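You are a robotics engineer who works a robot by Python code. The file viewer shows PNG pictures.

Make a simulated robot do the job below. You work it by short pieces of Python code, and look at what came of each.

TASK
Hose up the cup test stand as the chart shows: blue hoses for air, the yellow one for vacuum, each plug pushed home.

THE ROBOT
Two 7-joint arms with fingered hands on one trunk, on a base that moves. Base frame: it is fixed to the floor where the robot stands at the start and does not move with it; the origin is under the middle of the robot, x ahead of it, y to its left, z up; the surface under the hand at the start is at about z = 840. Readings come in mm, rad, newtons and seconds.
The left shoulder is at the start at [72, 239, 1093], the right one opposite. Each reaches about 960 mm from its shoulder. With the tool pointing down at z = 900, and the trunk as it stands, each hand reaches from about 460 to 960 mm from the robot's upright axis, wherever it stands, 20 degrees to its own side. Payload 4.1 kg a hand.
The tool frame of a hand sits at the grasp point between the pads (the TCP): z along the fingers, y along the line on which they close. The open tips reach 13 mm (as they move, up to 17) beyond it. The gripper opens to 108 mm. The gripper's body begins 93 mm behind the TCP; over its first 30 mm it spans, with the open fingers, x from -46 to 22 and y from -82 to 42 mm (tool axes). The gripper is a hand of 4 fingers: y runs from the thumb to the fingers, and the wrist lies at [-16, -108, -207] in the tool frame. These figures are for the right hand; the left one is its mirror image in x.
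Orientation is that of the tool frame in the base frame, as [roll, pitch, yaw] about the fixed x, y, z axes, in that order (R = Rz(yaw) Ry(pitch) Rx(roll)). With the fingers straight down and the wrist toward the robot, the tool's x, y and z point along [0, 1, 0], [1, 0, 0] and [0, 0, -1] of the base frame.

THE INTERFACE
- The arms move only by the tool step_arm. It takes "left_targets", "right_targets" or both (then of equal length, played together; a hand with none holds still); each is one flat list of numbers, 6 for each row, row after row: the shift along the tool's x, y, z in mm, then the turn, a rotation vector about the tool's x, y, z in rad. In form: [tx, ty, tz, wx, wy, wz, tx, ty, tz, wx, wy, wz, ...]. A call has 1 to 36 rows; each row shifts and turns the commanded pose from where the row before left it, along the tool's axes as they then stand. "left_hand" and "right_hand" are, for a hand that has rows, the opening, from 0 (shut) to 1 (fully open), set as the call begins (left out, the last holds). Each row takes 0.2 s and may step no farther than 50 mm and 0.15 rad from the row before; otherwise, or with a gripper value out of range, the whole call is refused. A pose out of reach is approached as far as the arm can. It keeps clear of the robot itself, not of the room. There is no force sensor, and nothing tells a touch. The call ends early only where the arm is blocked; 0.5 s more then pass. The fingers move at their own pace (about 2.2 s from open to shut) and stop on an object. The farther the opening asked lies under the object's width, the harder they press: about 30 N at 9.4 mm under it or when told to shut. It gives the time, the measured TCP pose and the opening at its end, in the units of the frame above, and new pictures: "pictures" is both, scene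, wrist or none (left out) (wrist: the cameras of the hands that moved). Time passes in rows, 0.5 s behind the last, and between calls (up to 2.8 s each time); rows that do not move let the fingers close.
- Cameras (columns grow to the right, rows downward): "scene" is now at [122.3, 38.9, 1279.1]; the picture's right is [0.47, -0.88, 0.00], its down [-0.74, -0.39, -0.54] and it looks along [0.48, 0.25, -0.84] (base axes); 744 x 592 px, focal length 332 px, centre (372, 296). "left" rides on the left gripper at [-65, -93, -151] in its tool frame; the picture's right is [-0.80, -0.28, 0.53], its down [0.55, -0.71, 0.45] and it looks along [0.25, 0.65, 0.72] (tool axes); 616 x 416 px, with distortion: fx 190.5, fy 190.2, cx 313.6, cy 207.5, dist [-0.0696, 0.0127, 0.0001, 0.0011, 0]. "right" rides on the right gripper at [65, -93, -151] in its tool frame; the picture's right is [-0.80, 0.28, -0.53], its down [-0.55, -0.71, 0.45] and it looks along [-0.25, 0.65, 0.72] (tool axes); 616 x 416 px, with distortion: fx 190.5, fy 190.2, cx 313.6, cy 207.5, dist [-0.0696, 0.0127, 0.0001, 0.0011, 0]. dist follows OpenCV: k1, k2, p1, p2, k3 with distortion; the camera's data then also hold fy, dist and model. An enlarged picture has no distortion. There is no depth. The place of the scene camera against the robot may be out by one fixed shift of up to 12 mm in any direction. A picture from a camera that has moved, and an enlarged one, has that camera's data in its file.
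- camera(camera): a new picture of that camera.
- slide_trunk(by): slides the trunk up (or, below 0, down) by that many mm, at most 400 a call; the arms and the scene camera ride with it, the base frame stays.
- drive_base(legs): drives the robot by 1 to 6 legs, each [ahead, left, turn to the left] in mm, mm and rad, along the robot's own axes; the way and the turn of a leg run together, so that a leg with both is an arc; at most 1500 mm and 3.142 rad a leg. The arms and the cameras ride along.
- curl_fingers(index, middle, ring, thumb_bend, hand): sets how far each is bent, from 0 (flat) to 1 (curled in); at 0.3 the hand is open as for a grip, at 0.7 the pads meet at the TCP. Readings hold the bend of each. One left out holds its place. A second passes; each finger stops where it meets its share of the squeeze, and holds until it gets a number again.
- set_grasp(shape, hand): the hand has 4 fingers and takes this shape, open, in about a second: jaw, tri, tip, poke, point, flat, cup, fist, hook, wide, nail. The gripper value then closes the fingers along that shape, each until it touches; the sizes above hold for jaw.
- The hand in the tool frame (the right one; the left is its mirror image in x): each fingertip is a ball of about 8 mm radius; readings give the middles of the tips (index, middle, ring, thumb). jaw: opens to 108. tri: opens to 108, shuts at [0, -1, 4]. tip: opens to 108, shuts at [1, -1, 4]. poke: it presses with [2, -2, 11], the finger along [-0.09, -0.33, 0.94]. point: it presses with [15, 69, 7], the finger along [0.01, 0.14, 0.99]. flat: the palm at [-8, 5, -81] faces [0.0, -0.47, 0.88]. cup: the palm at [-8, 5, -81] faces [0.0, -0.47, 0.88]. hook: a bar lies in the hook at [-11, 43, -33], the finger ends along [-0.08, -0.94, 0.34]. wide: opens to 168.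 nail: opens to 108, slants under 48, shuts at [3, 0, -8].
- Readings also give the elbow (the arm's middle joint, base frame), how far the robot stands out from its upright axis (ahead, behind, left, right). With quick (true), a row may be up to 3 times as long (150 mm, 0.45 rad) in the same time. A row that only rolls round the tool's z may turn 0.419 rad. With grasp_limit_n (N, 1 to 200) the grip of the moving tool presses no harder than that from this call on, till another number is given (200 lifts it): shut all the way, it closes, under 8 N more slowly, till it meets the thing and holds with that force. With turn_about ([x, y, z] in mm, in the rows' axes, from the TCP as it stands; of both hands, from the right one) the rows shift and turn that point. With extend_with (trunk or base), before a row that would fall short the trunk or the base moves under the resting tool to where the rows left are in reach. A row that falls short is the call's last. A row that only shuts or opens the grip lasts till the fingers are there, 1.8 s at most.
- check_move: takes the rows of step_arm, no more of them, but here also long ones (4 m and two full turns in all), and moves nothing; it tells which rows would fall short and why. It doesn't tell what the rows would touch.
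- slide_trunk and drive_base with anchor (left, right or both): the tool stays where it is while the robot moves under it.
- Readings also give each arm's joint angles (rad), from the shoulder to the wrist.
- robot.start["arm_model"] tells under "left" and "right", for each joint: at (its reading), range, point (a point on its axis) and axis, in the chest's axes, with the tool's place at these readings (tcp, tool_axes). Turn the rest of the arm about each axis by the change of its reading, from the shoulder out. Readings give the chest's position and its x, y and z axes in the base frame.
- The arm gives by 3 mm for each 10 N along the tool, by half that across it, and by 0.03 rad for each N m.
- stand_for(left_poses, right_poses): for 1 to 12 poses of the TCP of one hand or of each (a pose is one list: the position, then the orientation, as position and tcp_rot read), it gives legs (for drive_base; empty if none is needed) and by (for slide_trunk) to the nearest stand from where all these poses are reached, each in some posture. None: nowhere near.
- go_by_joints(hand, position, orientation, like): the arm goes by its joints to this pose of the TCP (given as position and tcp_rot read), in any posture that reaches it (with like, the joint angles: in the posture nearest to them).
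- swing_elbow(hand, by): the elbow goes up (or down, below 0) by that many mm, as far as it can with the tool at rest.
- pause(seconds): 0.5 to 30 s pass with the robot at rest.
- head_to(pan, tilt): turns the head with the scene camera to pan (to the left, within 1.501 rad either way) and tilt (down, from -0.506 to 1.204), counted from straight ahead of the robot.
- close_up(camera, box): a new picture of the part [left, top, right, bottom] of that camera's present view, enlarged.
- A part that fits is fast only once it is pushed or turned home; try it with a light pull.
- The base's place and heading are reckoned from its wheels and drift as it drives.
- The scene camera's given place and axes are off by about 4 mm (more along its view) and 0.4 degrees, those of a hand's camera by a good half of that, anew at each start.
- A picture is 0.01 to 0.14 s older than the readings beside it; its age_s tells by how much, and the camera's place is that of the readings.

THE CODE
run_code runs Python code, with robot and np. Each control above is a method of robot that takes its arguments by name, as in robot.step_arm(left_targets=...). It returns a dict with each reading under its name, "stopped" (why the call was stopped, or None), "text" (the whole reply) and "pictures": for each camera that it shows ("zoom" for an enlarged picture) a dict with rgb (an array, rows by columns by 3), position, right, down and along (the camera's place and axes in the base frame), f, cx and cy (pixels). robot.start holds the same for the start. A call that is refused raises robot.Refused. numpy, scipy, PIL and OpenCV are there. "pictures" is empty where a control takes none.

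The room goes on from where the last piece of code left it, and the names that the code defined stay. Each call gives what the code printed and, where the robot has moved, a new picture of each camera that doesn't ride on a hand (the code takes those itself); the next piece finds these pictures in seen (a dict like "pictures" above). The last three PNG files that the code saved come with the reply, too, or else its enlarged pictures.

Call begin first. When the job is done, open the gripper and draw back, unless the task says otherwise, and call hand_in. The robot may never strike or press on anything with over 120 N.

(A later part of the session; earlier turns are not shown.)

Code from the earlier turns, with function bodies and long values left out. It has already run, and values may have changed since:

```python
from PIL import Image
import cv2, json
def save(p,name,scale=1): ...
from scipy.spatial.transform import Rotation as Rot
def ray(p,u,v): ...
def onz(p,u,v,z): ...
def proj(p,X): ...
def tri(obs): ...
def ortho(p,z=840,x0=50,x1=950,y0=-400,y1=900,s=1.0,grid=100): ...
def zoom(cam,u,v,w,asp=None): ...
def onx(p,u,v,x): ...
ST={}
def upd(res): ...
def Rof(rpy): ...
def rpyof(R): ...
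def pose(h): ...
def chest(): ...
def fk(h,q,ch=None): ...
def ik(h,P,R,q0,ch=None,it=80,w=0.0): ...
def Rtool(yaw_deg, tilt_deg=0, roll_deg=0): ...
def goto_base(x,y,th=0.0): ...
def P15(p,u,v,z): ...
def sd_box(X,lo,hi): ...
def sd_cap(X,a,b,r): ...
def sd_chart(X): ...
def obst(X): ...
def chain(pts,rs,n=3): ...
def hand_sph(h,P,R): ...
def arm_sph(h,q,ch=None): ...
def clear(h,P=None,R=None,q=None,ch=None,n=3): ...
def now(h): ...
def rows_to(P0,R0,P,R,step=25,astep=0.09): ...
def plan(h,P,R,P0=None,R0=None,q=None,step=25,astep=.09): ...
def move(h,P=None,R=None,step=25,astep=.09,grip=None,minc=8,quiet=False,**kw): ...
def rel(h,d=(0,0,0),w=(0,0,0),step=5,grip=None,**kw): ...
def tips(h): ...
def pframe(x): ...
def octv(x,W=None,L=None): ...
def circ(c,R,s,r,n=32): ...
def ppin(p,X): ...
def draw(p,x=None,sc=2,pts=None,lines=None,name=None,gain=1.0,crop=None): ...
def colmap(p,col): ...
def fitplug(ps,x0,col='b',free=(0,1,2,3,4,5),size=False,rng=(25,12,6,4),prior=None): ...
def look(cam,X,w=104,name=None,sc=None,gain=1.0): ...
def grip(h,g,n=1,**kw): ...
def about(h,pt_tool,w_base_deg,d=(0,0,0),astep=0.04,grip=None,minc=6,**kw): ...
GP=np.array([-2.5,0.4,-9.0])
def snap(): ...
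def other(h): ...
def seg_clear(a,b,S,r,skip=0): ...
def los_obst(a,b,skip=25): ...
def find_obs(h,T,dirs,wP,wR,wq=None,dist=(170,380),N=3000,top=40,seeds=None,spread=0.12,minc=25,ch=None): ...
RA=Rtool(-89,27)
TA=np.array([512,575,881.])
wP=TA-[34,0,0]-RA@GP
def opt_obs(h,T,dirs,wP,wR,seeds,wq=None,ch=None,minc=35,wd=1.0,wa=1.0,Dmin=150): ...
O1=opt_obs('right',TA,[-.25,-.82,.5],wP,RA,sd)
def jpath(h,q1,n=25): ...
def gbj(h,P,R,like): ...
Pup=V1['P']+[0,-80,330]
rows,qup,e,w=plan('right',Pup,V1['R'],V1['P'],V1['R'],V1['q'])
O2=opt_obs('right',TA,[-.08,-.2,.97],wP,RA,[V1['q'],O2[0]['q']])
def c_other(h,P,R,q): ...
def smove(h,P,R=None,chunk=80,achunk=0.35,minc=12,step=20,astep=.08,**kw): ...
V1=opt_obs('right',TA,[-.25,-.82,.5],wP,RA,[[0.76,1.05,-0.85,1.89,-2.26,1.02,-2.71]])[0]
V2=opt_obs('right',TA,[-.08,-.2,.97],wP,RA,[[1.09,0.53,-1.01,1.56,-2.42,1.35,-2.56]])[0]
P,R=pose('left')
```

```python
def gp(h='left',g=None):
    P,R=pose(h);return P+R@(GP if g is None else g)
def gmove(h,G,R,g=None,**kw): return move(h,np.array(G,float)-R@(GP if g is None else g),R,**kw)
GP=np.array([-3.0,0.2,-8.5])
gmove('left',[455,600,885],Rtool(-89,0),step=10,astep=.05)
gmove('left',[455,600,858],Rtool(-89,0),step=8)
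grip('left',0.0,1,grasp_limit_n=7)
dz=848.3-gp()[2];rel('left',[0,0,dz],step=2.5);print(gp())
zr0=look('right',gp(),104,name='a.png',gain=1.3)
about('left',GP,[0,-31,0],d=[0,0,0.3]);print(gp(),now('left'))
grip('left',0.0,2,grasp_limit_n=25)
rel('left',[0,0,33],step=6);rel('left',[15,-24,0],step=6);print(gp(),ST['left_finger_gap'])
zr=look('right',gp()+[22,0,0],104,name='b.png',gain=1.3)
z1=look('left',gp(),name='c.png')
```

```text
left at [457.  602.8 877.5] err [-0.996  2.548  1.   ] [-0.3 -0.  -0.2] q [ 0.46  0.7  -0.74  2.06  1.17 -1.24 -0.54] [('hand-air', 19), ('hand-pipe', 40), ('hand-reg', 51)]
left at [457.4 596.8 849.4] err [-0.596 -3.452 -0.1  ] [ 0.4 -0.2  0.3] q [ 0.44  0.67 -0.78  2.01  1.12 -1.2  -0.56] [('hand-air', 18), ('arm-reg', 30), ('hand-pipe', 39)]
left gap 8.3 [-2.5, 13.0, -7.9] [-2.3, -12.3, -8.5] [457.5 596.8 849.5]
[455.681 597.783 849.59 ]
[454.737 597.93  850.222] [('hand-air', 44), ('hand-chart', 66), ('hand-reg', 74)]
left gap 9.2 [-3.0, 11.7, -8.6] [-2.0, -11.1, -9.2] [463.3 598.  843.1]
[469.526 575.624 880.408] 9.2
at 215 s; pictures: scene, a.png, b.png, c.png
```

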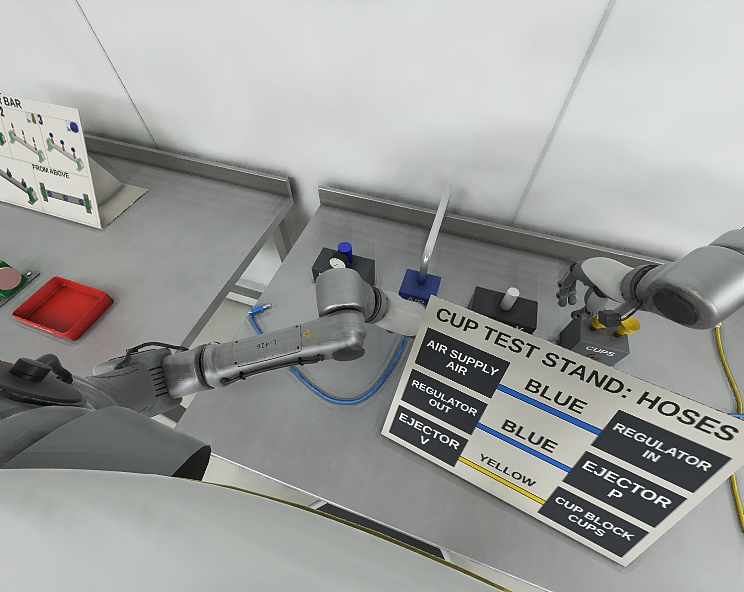

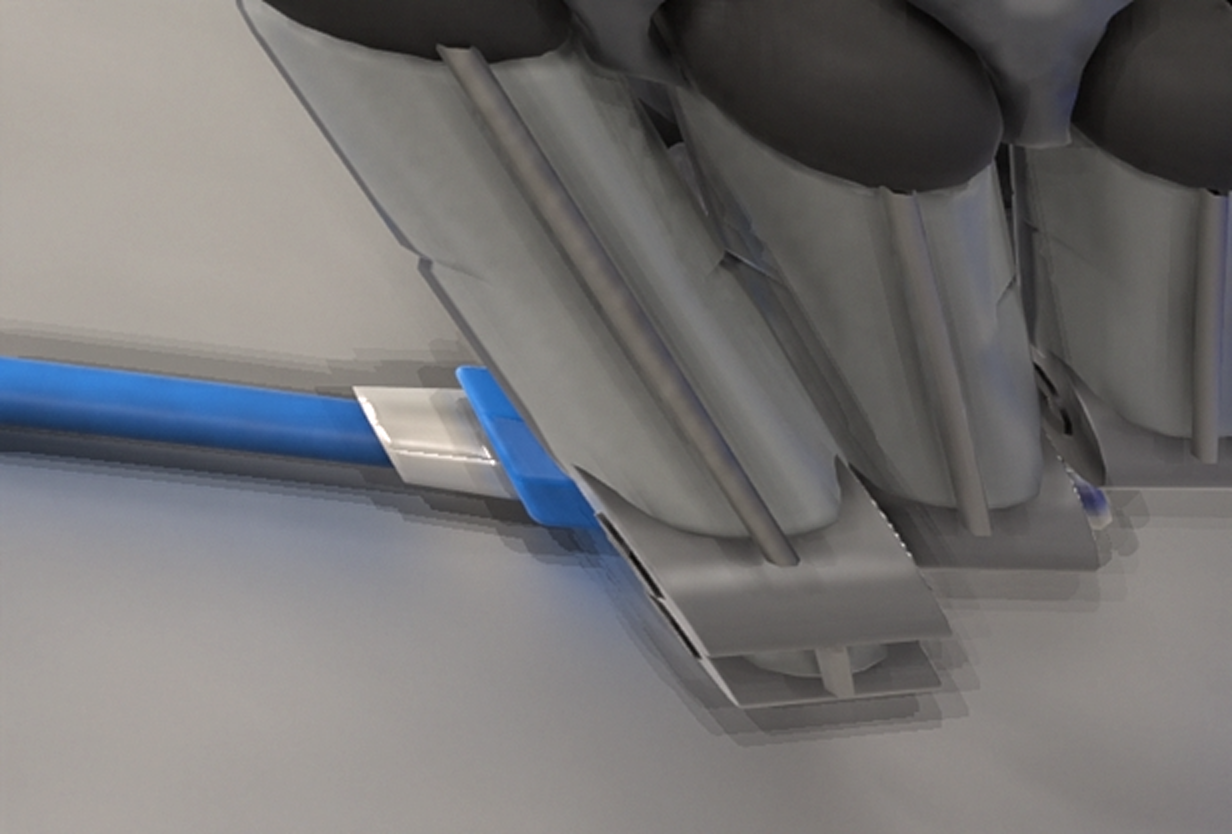

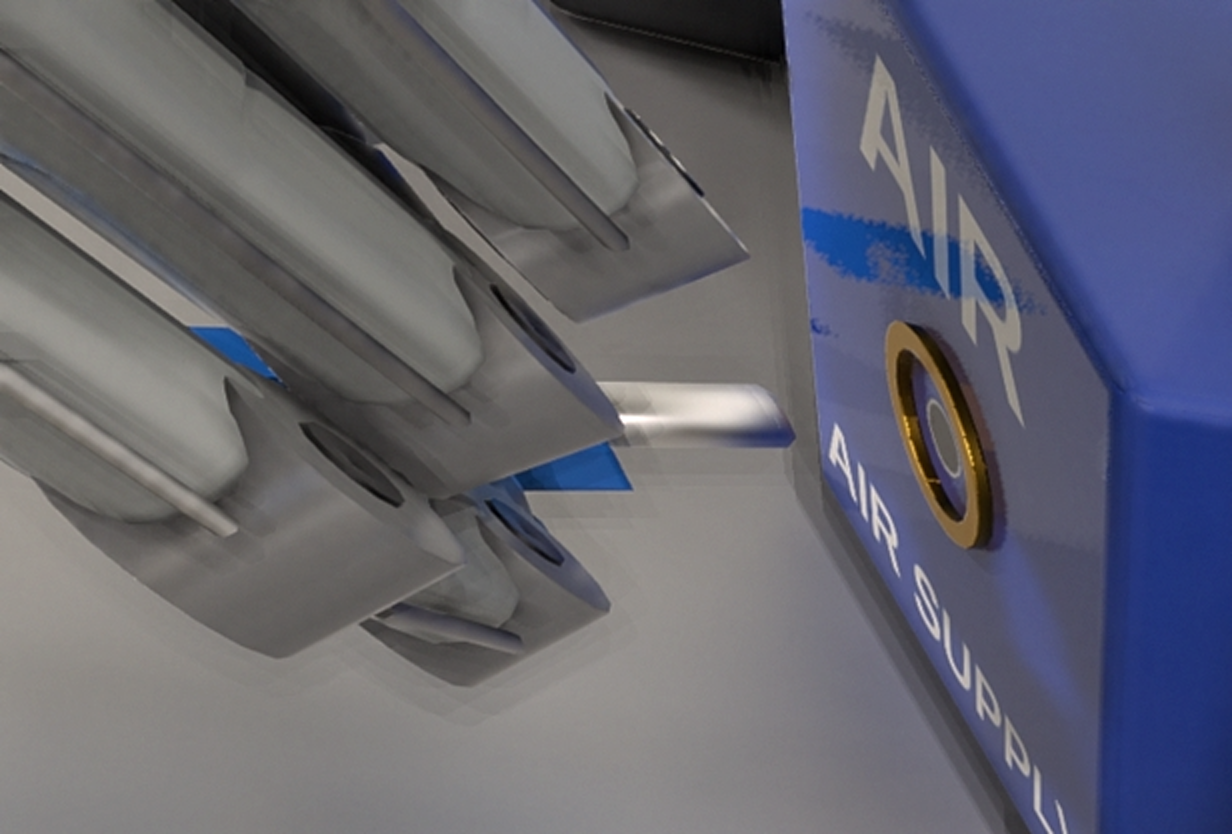

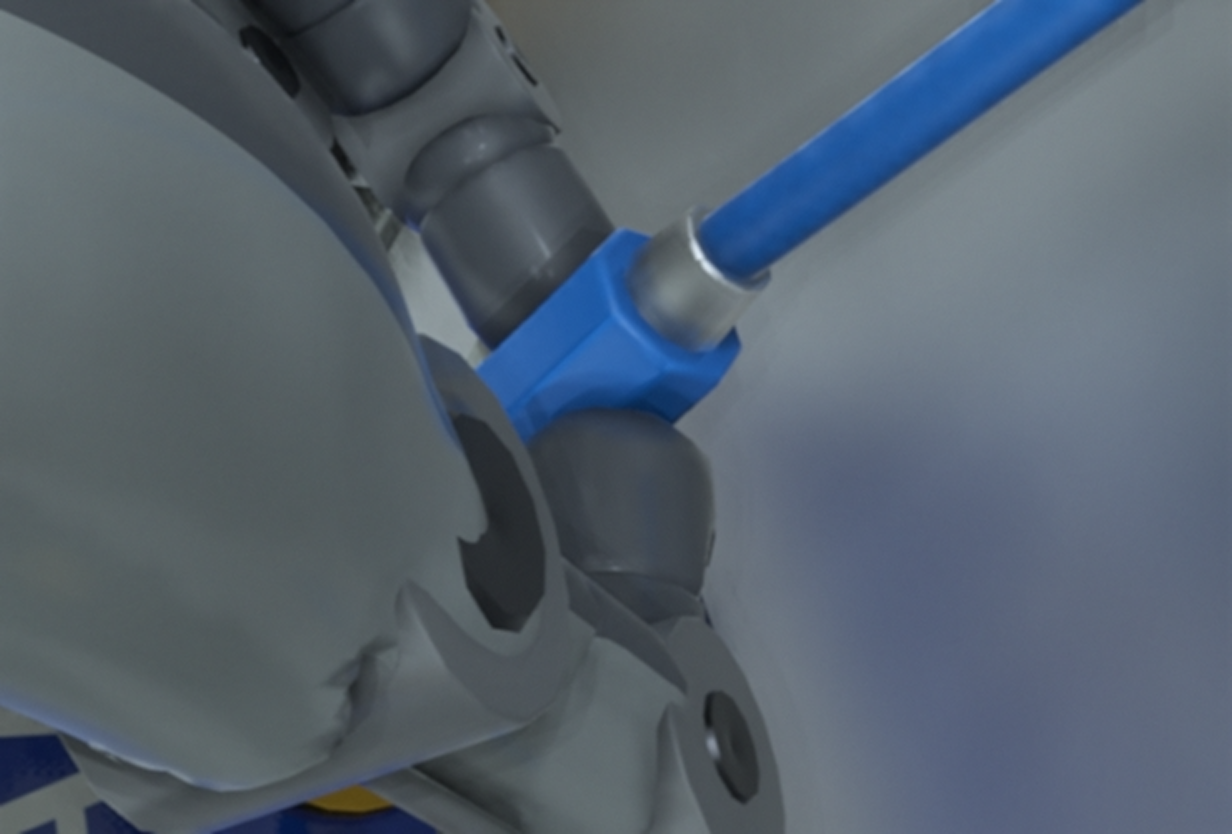

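```python
zS=zr
def to_top(V2,lift=55):
    P,R=pose('right');smove('right',P+[0,0,lift],R,minc=15)
    smove('right',V2['P']+[0,0,lift+10],V2['R'],minc=15);smove('right',V2['P']+[0,0,10],V2['R'],minc=15)
to_top(V2)
zT=look('right',gp()+[32,0,0],104,name='a.png',gain=1.3)
z1b=look('left',gp(),name='c.png')
```

```text
right at [ 556.2  288.5 1033.3] err [-2.9 -1.6  0.3] [ 0.  -0.1  0.5] q [ 0.88  1.14 -0.85  1.95 -2.13  1.07 -2.7 ] [('hand-chart', 70), ('hand-cup', 70), ('arm-chart', 92)]
right at [ 620.6  479.9 1027. ] err [-1.525  0.255  0.131] [-0.3  0.1  0.1] q [ 1.18  0.56 -1.01  1.62 -2.41  1.43 -2.57] [('hand-pipe', 57), ('arm-chart', 74), ('hand-chart', 82)]
right at [622.3 479.5 971.9] err [ 0.175 -0.145  0.031] [ 0.3 -0.   0.1] q [ 1.13  0.54 -1.06  1.58 -2.48  1.34 -2.55] [('hand-pipe', 36), ('hand-ej', 44), ('arm-chart', 48)]
at 222 s; pictures: scene, a.png, c.png
```

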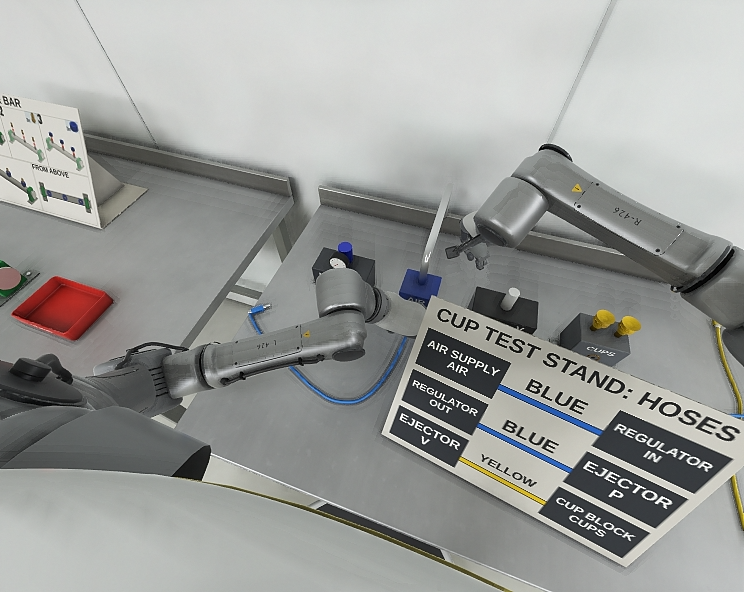

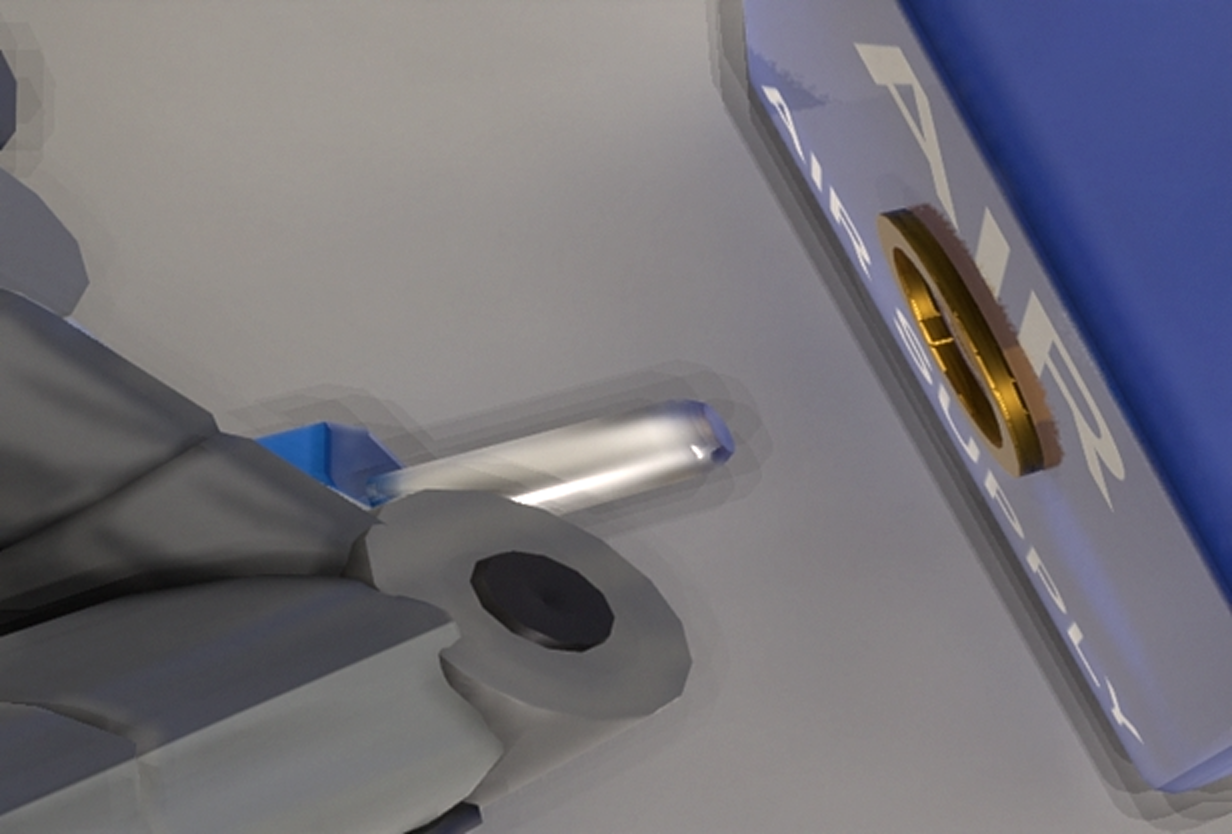

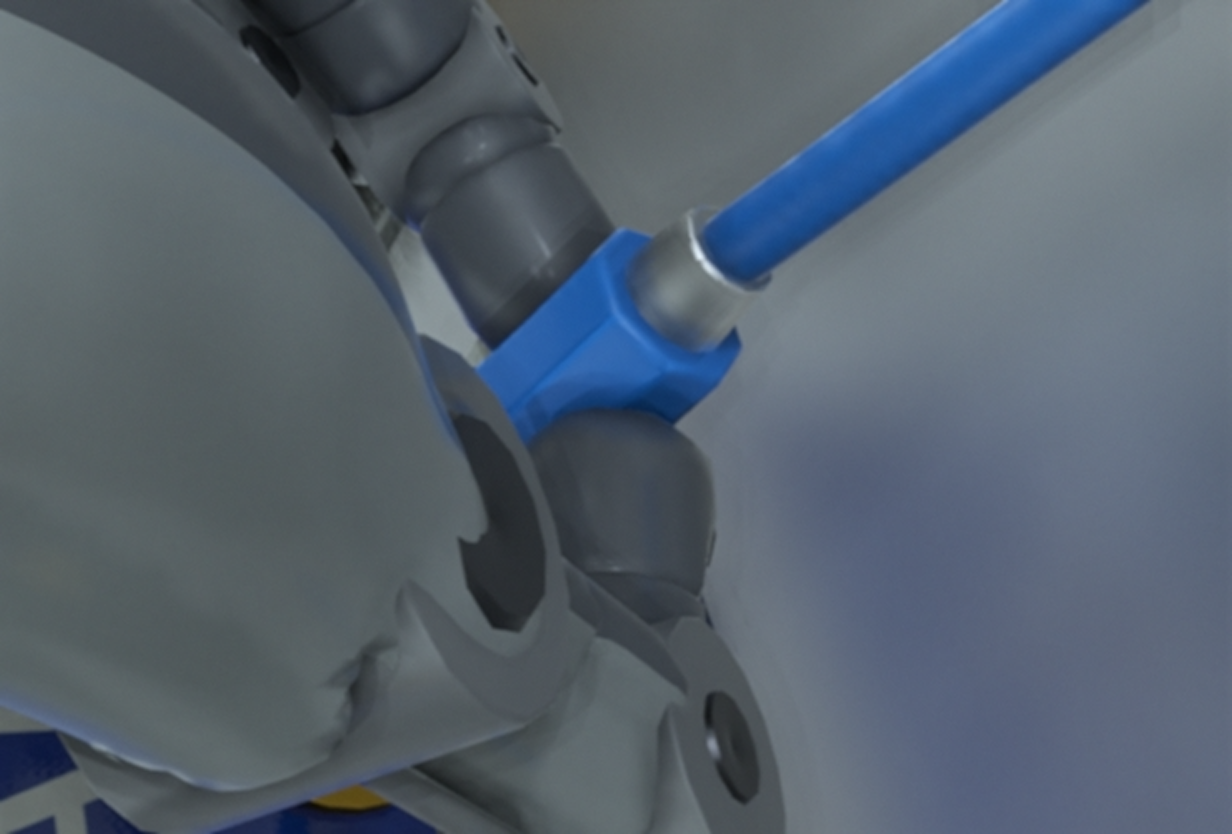

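```python
FYAW=1.1
def sframe(): return Rot.from_euler('z',FYAW,degrees=True).as_matrix()
def anchor(p,uv,X,sc=2):
    # shift the camera across its line of sight so that X falls on pixel uv
    o,d=ray(p,(uv[0]+.5)/sc-.5,(uv[1]+.5)/sc-.5);v=np.array(X)-o;q=dict(p);q['position']=o+v-d*(v@d);return q
def RAY(p,uv,sc=2):return ray(p,(uv[0]+.5)/sc-.5,(uv[1]+.5)/sc-.5)
def TRI(obs):return tri([(p,(uv[0]+.5)/sc-.5,(uv[1]+.5)/sc-.5) for p,uv,sc in obs])
def axis_from(views):
    # views: (picture, scale, [edge1 two px, edge2 two px]) ; returns the direction common to all edge planes
    N=[]
    for p,sc,edges in views:
        ns=[]
        for a,b in edges:
            n=np.cross(RAY(p,a,sc)[1],RAY(p,b,sc)[1]);ns.append(n/np.linalg.norm(n))
        n=sum(m*np.sign(m@ns[0]) for m in ns);N.append(n/np.linalg.norm(n))
    d=np.linalg.svd(np.array(N))[2][-1];d*=np.sign(d[0])
    return d,np.degrees(np.arctan2(d[1],d[0])),np.degrees(np.arcsin(d[2]))
def ringlines(C):
    R=sframe();return [circ(C,R,0,11.0,64),circ(C,R,0,8.5,64),circ(C,R,1.5,4.0,64),np.array([C-R[:,0]*40,C+R[:,0]*1.5])]
C,e=TRI([(zT,(951,346),2),(zS,(931.5,434.5),2)]);print('ring',C,e)
pT=anchor(zT,(951,346),C);pS=anchor(zS,(931.5,434.5),C)
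tip,e=TRI([(pT,(718,432),2),(pS,(773,414),2)]);print('tip',tip,e,'rel',sframe().T@(tip-C))
d,yw,pt=axis_from([(pT,2,[((400,468),(685,400)),((565,514),(720,466))]),(pS,2,[((600,381),(750,385)),((625,443),(787,446))])]);print(d,yw,pt,'gp',gp())
x=np.r_[tip-d*16,yw,pt,0]
draw(pT,x,lines=ringlines(C),name='a.png',gain=1.3);draw(pS,x,lines=ringlines(C),name='b.png',gain=1.3);draw(z1b,x,name='c.png')
```

```text
ring [519.13  574.519 884.804] [0.2, 0.2]
tip [505.011 572.01  886.458] [0.4, 0.4] rel [-14.165  -2.238   1.654]
[0.98  0.006 0.198] 0.3219987632912335 11.406476753527519 gp [469.737 575.94  880.322]
at 222 s; pictures: a.png, b.png, c.png
```

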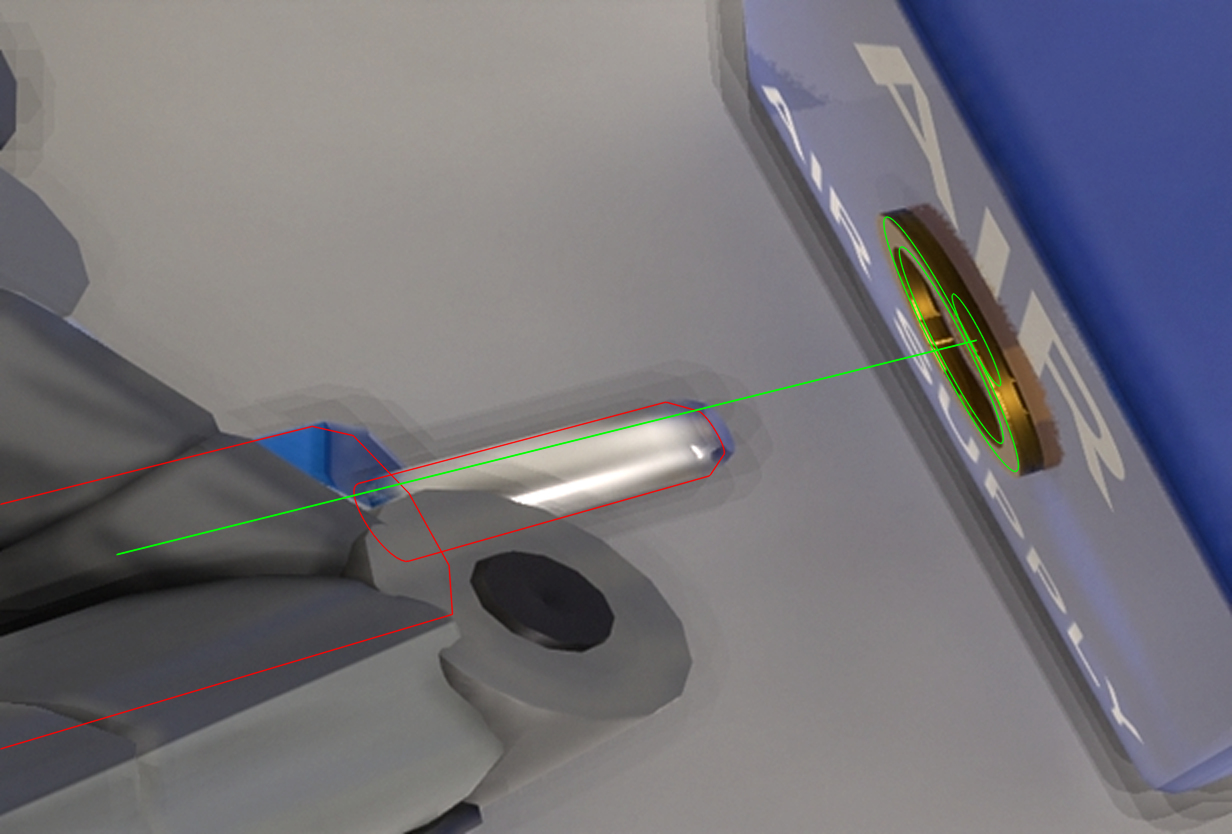

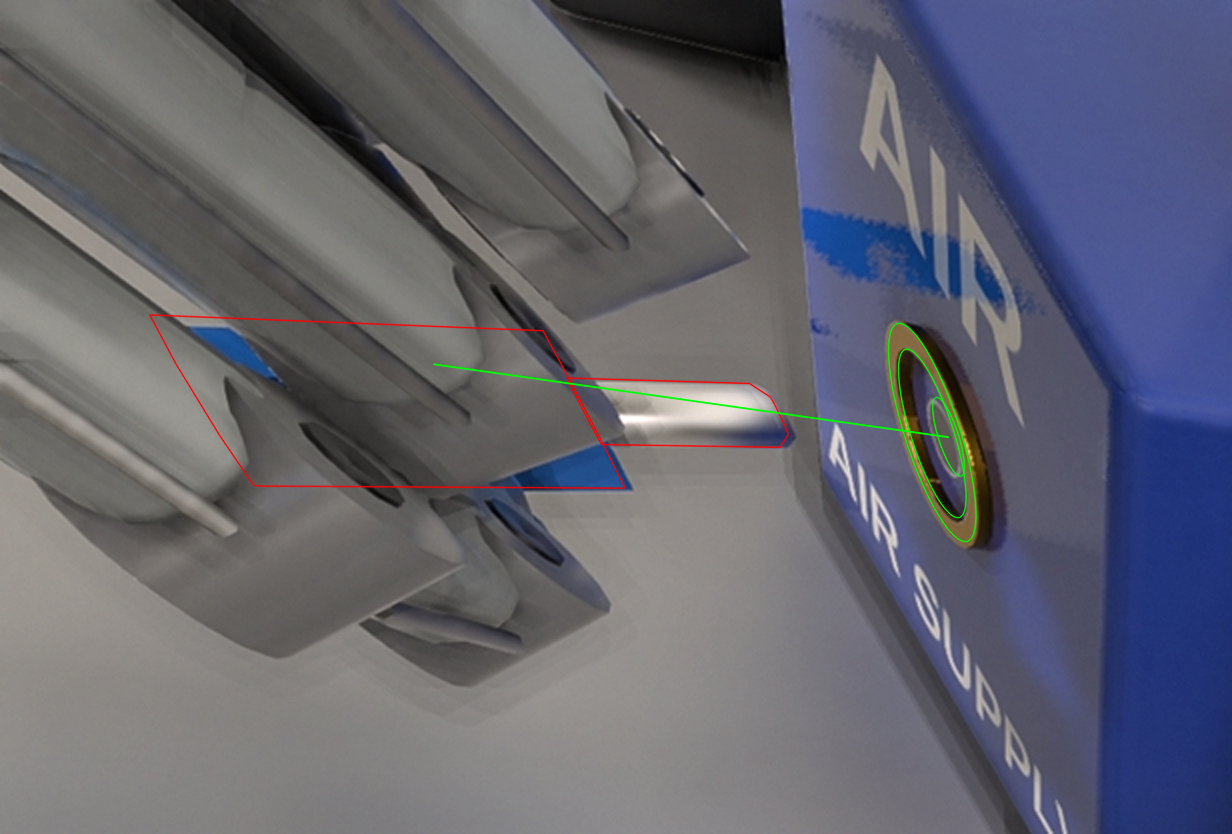

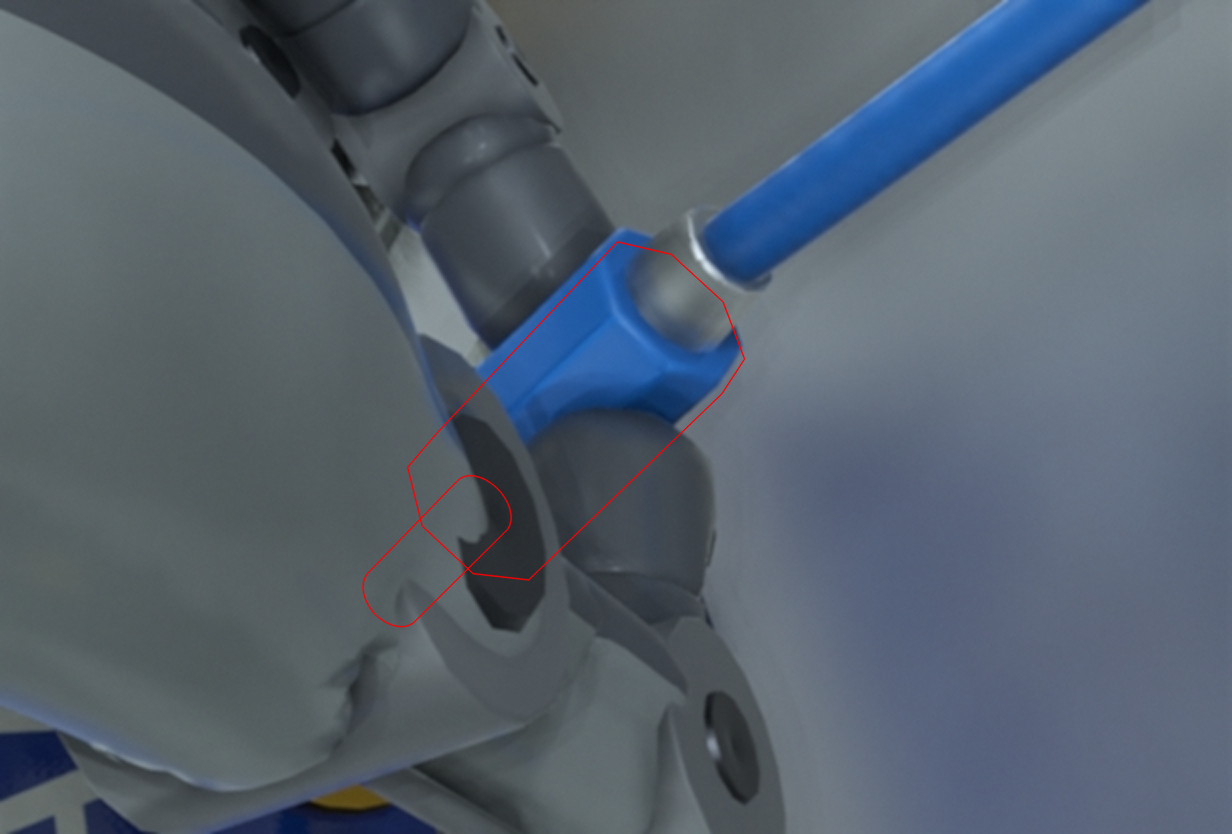

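```python
P,R=pose('left');TIPt=R.T@(tip-P);print(TIPt)
about('left',TIPt,[0,11.0,0.8],d=sframe()@np.array([10,2.2,-1.65]),minc=0)
print(gp('left',TIPt),now('left'))
zT=look('right',C-[10,0,0],104,name='a.png',gain=1.3)
def to_side(V1,lift=55):
    P,R=pose('right');smove('right',P+[0,0,lift],R,minc=15)
    smove('right',V1['P']+[0,0,lift+15],V1['R'],minc=15);smove('right',V1['P']+[0,0,15],V1['R'],minc=15)
to_side(V1)
zS=look('right',C-[10,0,0],104,name='b.png',gain=1.3)
```

```text
[30.268  4.812  4.511]
[514.423 572.127 883.104] [('hand-air', 11), ('hand-pipe', 39), ('hand-reg', 68)]
right at [ 623.   481.5 1027.9] err [0.7 2.  0.7] [ 0.1 -0.1 -0. ] q [ 1.19  0.57 -1.02  1.62 -2.41  1.41 -2.56] [('hand-pipe', 56), ('arm-chart', 76), ('hand-chart', 84)]
right at [ 555.6  290.9 1031.4] err [-0.903  1.163  0.323] [ 0.   0.5 -0. ] q [ 0.88  1.13 -0.85  1.95 -2.13  1.09 -2.69] [('hand-chart', 70), ('hand-cup', 70), ('arm-chart', 91)]
right at [558.4 289.4 976. ] err [ 1.897 -0.337 -0.077] [-0.  -0.2  0. ] q [ 0.79  1.08 -0.87  1.91 -2.25  1.01 -2.69] [('hand-cup', 36), ('hand-chart', 38), ('arm-chart', 44)]
at 231 s; pictures: scene, a.png, b.png
```

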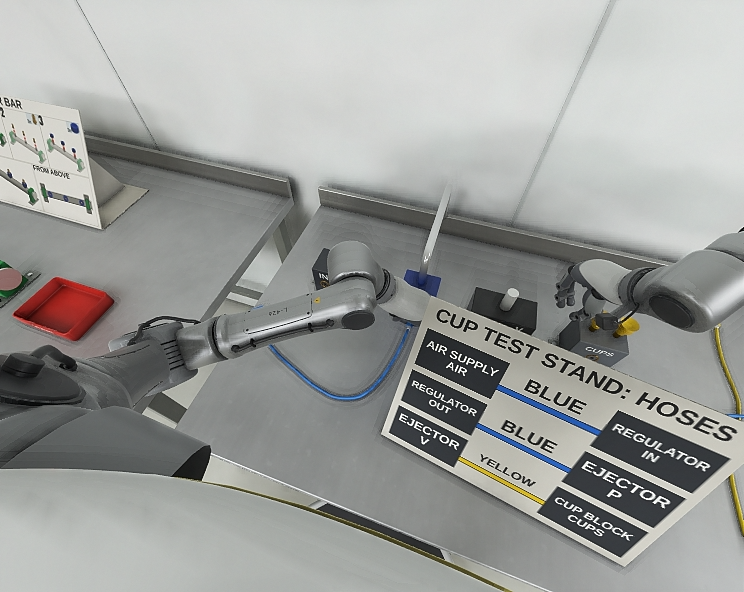

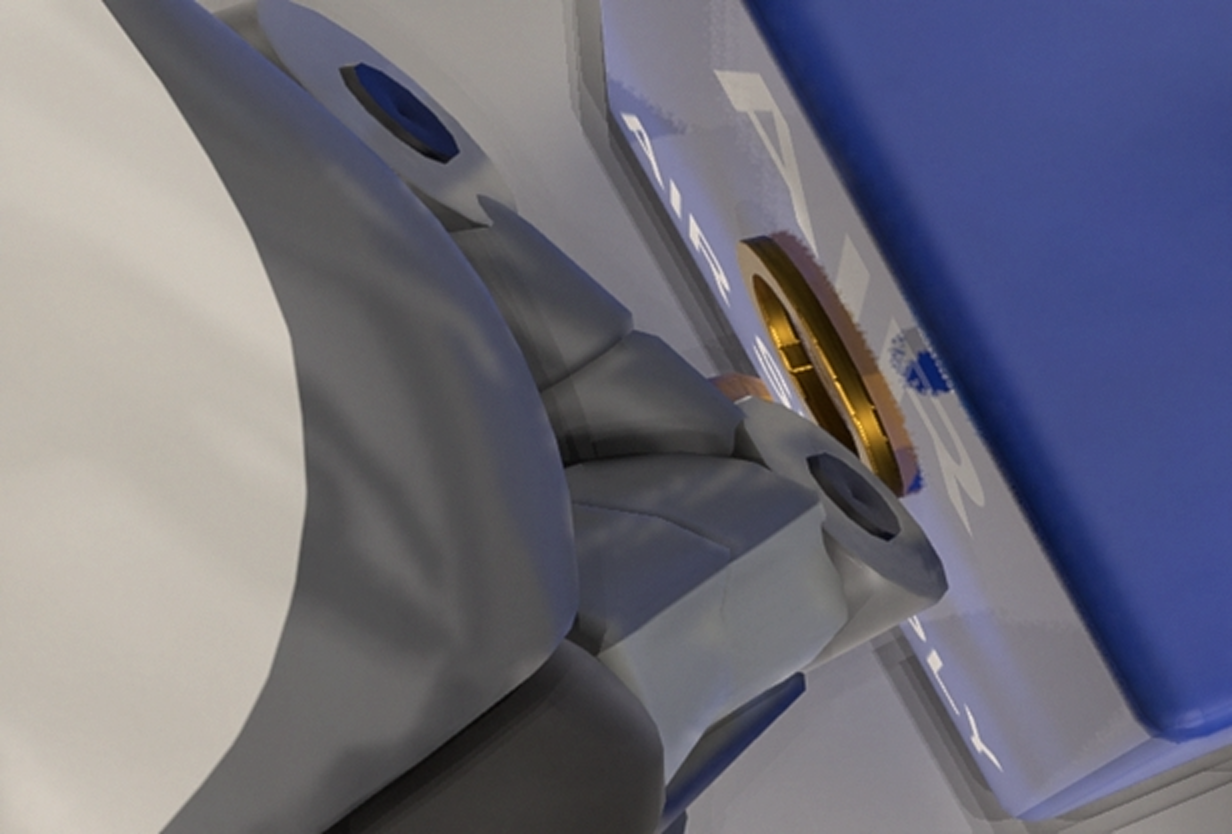

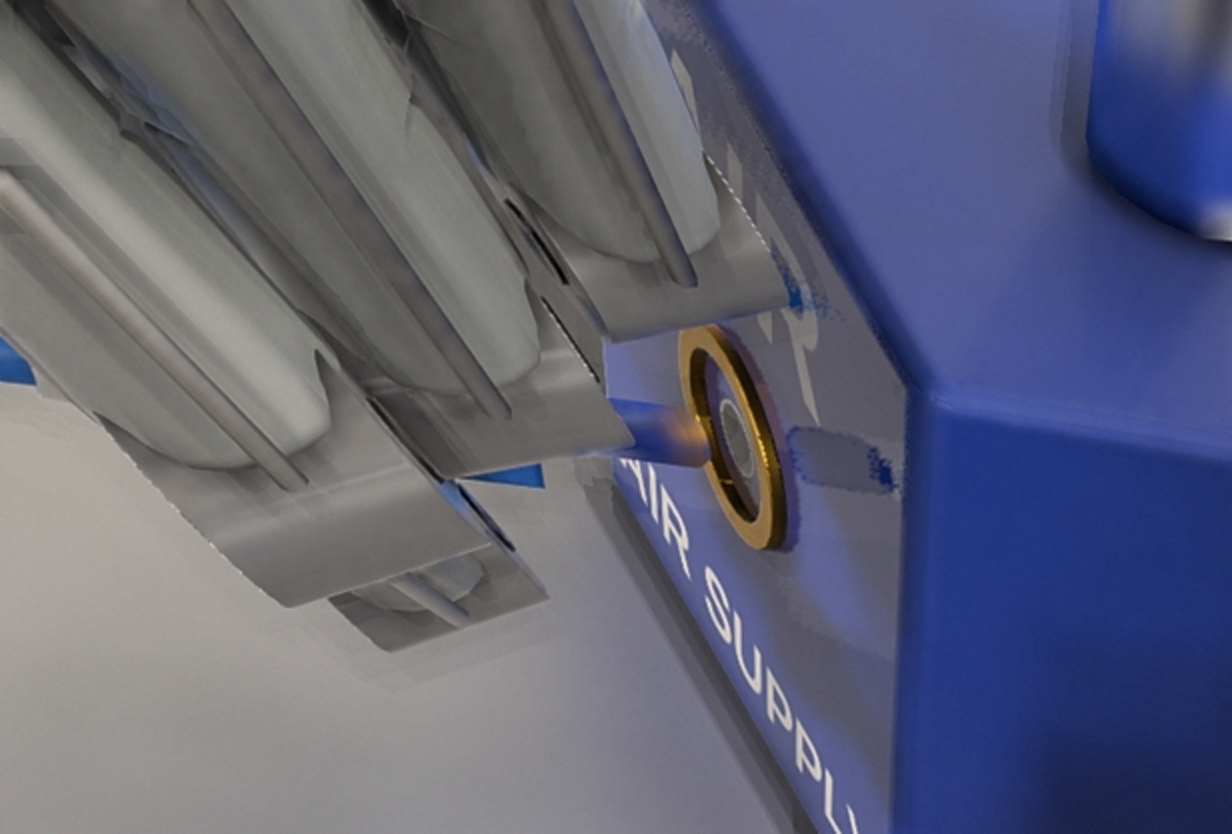

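```python
def overlay(p,C,off,name,yaw=None,pitch=0,sc=4,half=260,gain=1.3):
    tip=C+sframe()@np.array(off,float);yaw=FYAW if yaw is None else yaw
    d=Rot.from_euler('ZY',[yaw,-pitch],degrees=True).as_matrix()[:,0];x=np.r_[tip-d*16.3,yaw,pitch,0]
    u=(proj(p,tip)[0]*sc).astype(int);cr=[max(u[0]-int(half*1.5),0),max(u[1]-half,0),u[0]+int(half*1.2),u[1]+half]
    a=draw(p,x,sc=sc,lines=ringlines(C)[:2],gain=gain,crop=cr);b=draw(p,None,sc=sc,gain=gain,crop=cr)
    Image.fromarray(np.hstack([a,b])).save(name);return cr
pT=anchor(zT,(810,374),C);pS=anchor(zS,(726,437.5),C)
overlay(pT,C,[-4,0,0],'a.png');overlay(pS,C,[-4,0,0],'b.png')
for p in(pT,pS):print([(proj(p,C+e)[0]-proj(p,C)[0])*4 for e in np.eye(3)])
```

```text
[array([33.641, -7.916]), array([-11.556, -22.687]), array([ 0.961, -5.328])]
[array([22.165,  3.649]), array([ -7.53 , -14.035]), array([ -0.476, -14.46 ])]
at 231 s; pictures: a.png, b.png
```

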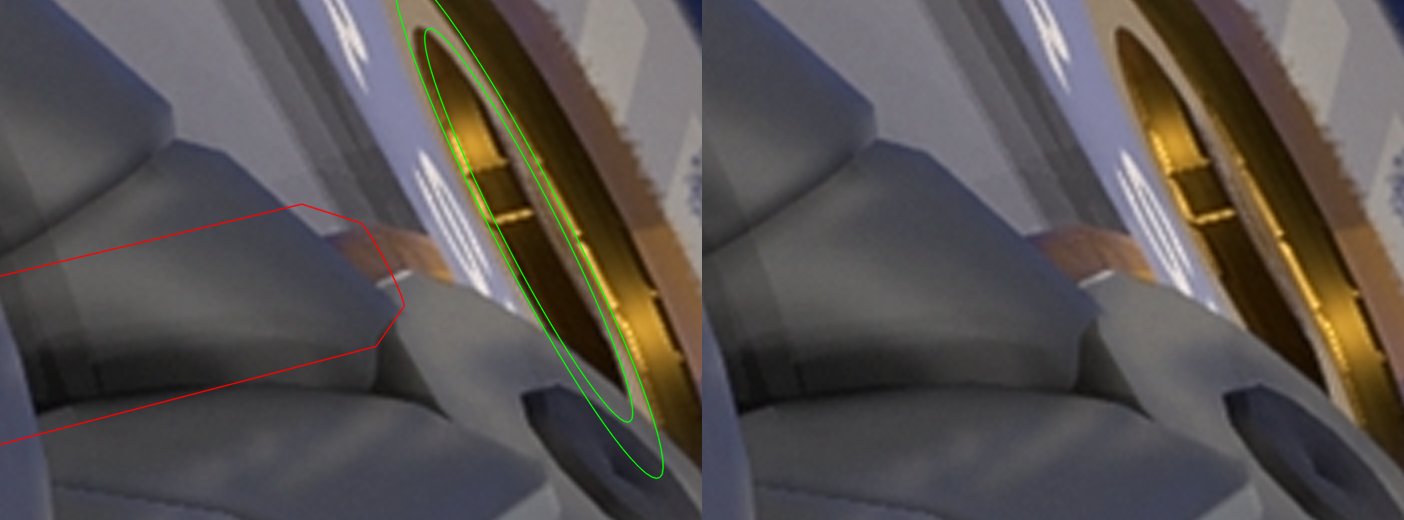

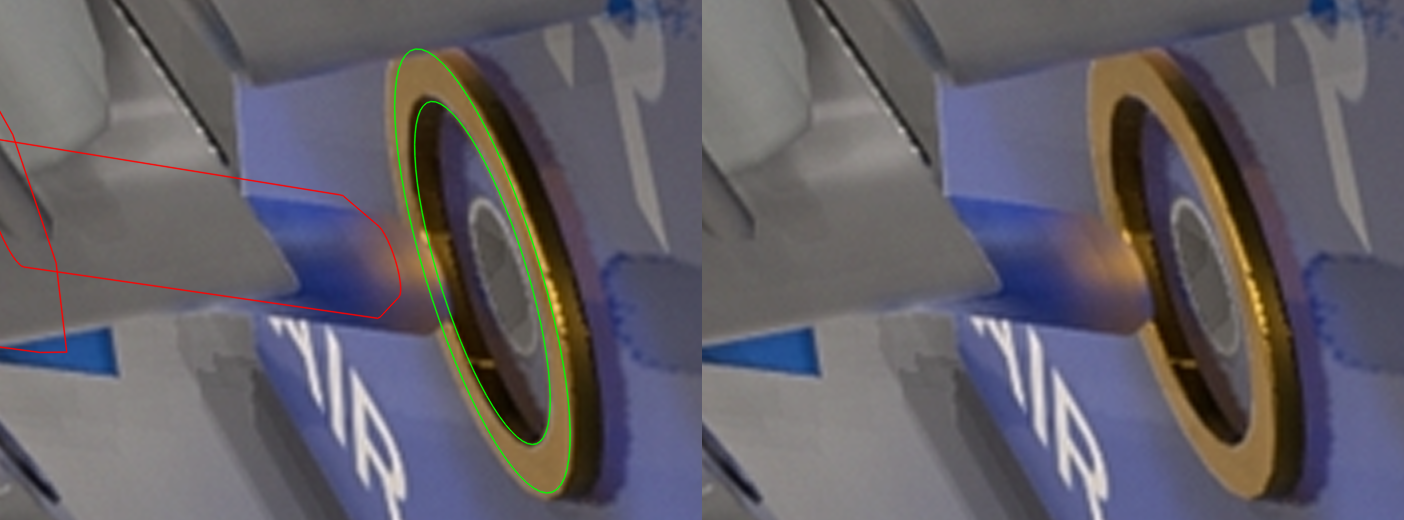

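```python
def sm(h,dx=0,dy=0,dz=0,step=1.5,**kw):
    rel(h,sframe()@np.array([dx,dy,dz],float),step=step,**kw);print('tip',gp(h,TIPt).round(1),'gap',ST[h+'_finger_gap'],ST[h+'_fingertips'][0],ST[h+'_fingertips'][3])
def crop(z,X,sc=3,half=200,gain=1.3):
    u=(proj(z,X)[0]*sc).astype(int);im=draw(z,None,sc=sc,gain=gain)
    im=cv2.copyMakeBorder(im,600,600,600,600,0);u=u+600
    return im[u[1]-half:u[1]+half,u[0]-int(half*2):u[0]+half]
ims=[]
sm('left',0,1.9,-1.1);ims.append(crop(look('right',C-[10,0,0]),C))
sm('left',4);ims.append(crop(look('right',C-[10,0,0]),C))
sm('left',3);ims.append(crop(look('right',C-[10,0,0]),C))
z1=look('left',gp(),name='c.png')
Image.fromarray(np.hstack(ims)).save('a.png')
```

```text
tip [515.6 574.5 882.5] gap 9.1 [-3.2, 10.9, -9.0] [-1.8, -11.8, -8.8]
tip [518.9 574.4 883.4] gap 9.1 [-3.2, 10.9, -9.0] [-1.8, -11.8, -8.8]
tip [521.4 573.1 884.2] gap 9.1 [-3.2, 10.9, -9.0] [-1.8, -11.8, -8.8]
at 235 s; pictures: scene, c.png, a.png
```

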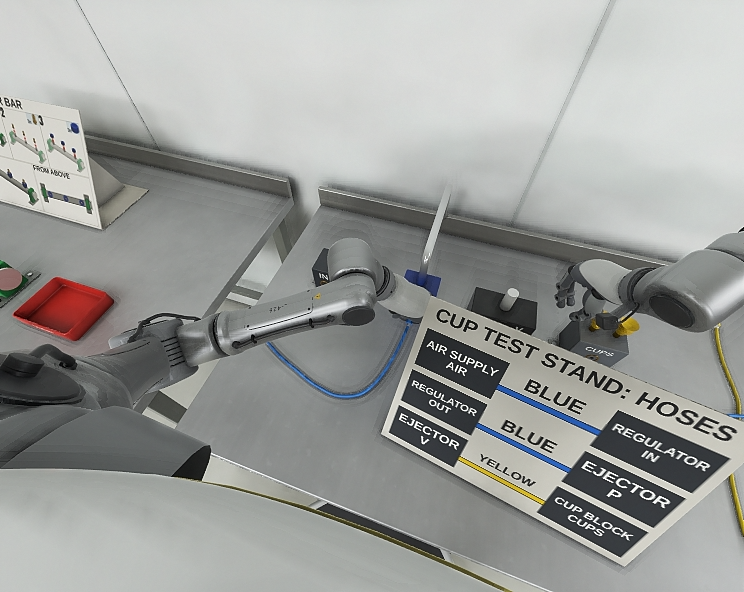

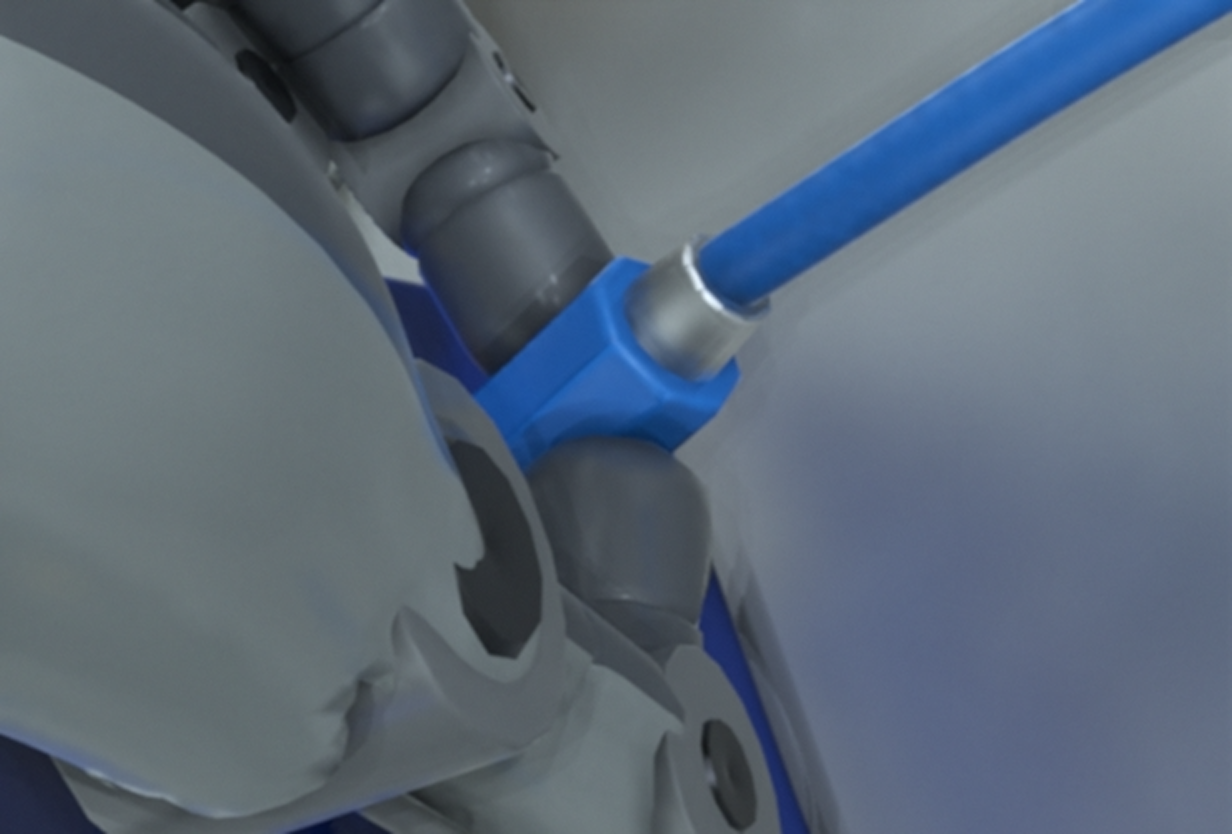

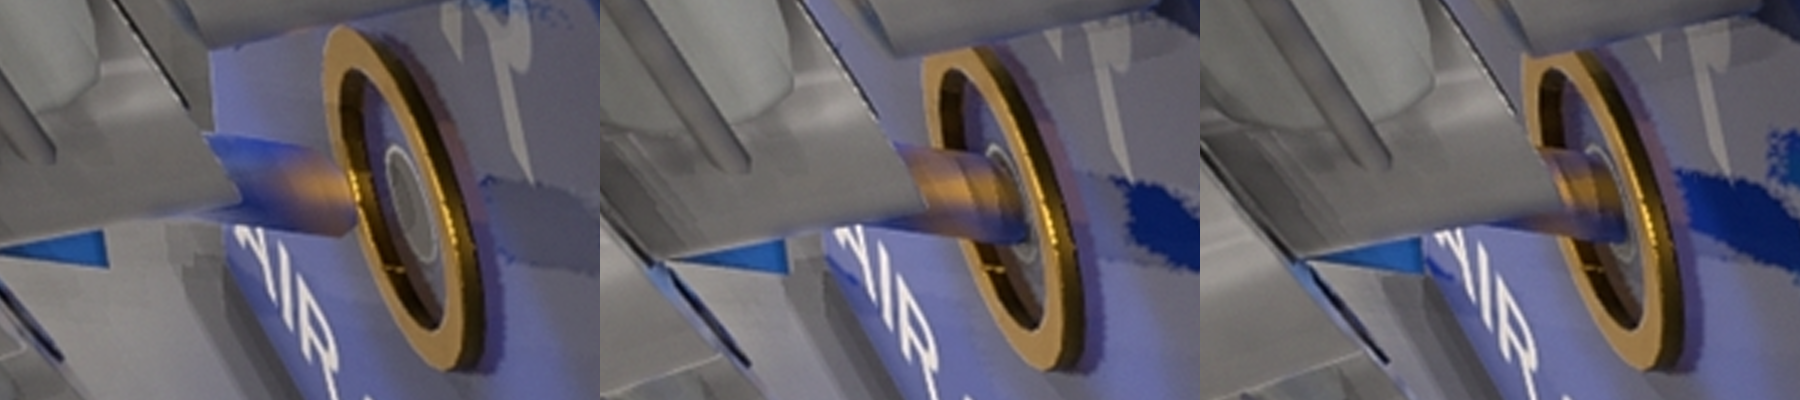

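```python
ims=[]
for i in range(3):
    sm('left',2);ims.append(crop(look('right',C-[10,0,0]),C))
Image.fromarray(np.hstack(ims)).save('a.png')
zS=look('right',C-[10,0,0],140,name='b.png',gain=1.3)
z1=look('left',gp(),name='c.png')
```

```text
tip [523.2 574.  884.9] gap 8.9 [-3.2, 10.9, -9.0] [-1.8, -11.8, -8.8]
tip [523.7 573.9 884.8] gap 8.6 [-3.2, 10.9, -9.0] [-1.8, -11.8, -8.8]
tip [523.  575.  883.1] gap 8.5 [-3.2, 10.9, -9.0] [-1.8, -11.8, -8.8]
at 238 s; pictures: scene, a.png, b.png, c.png
```

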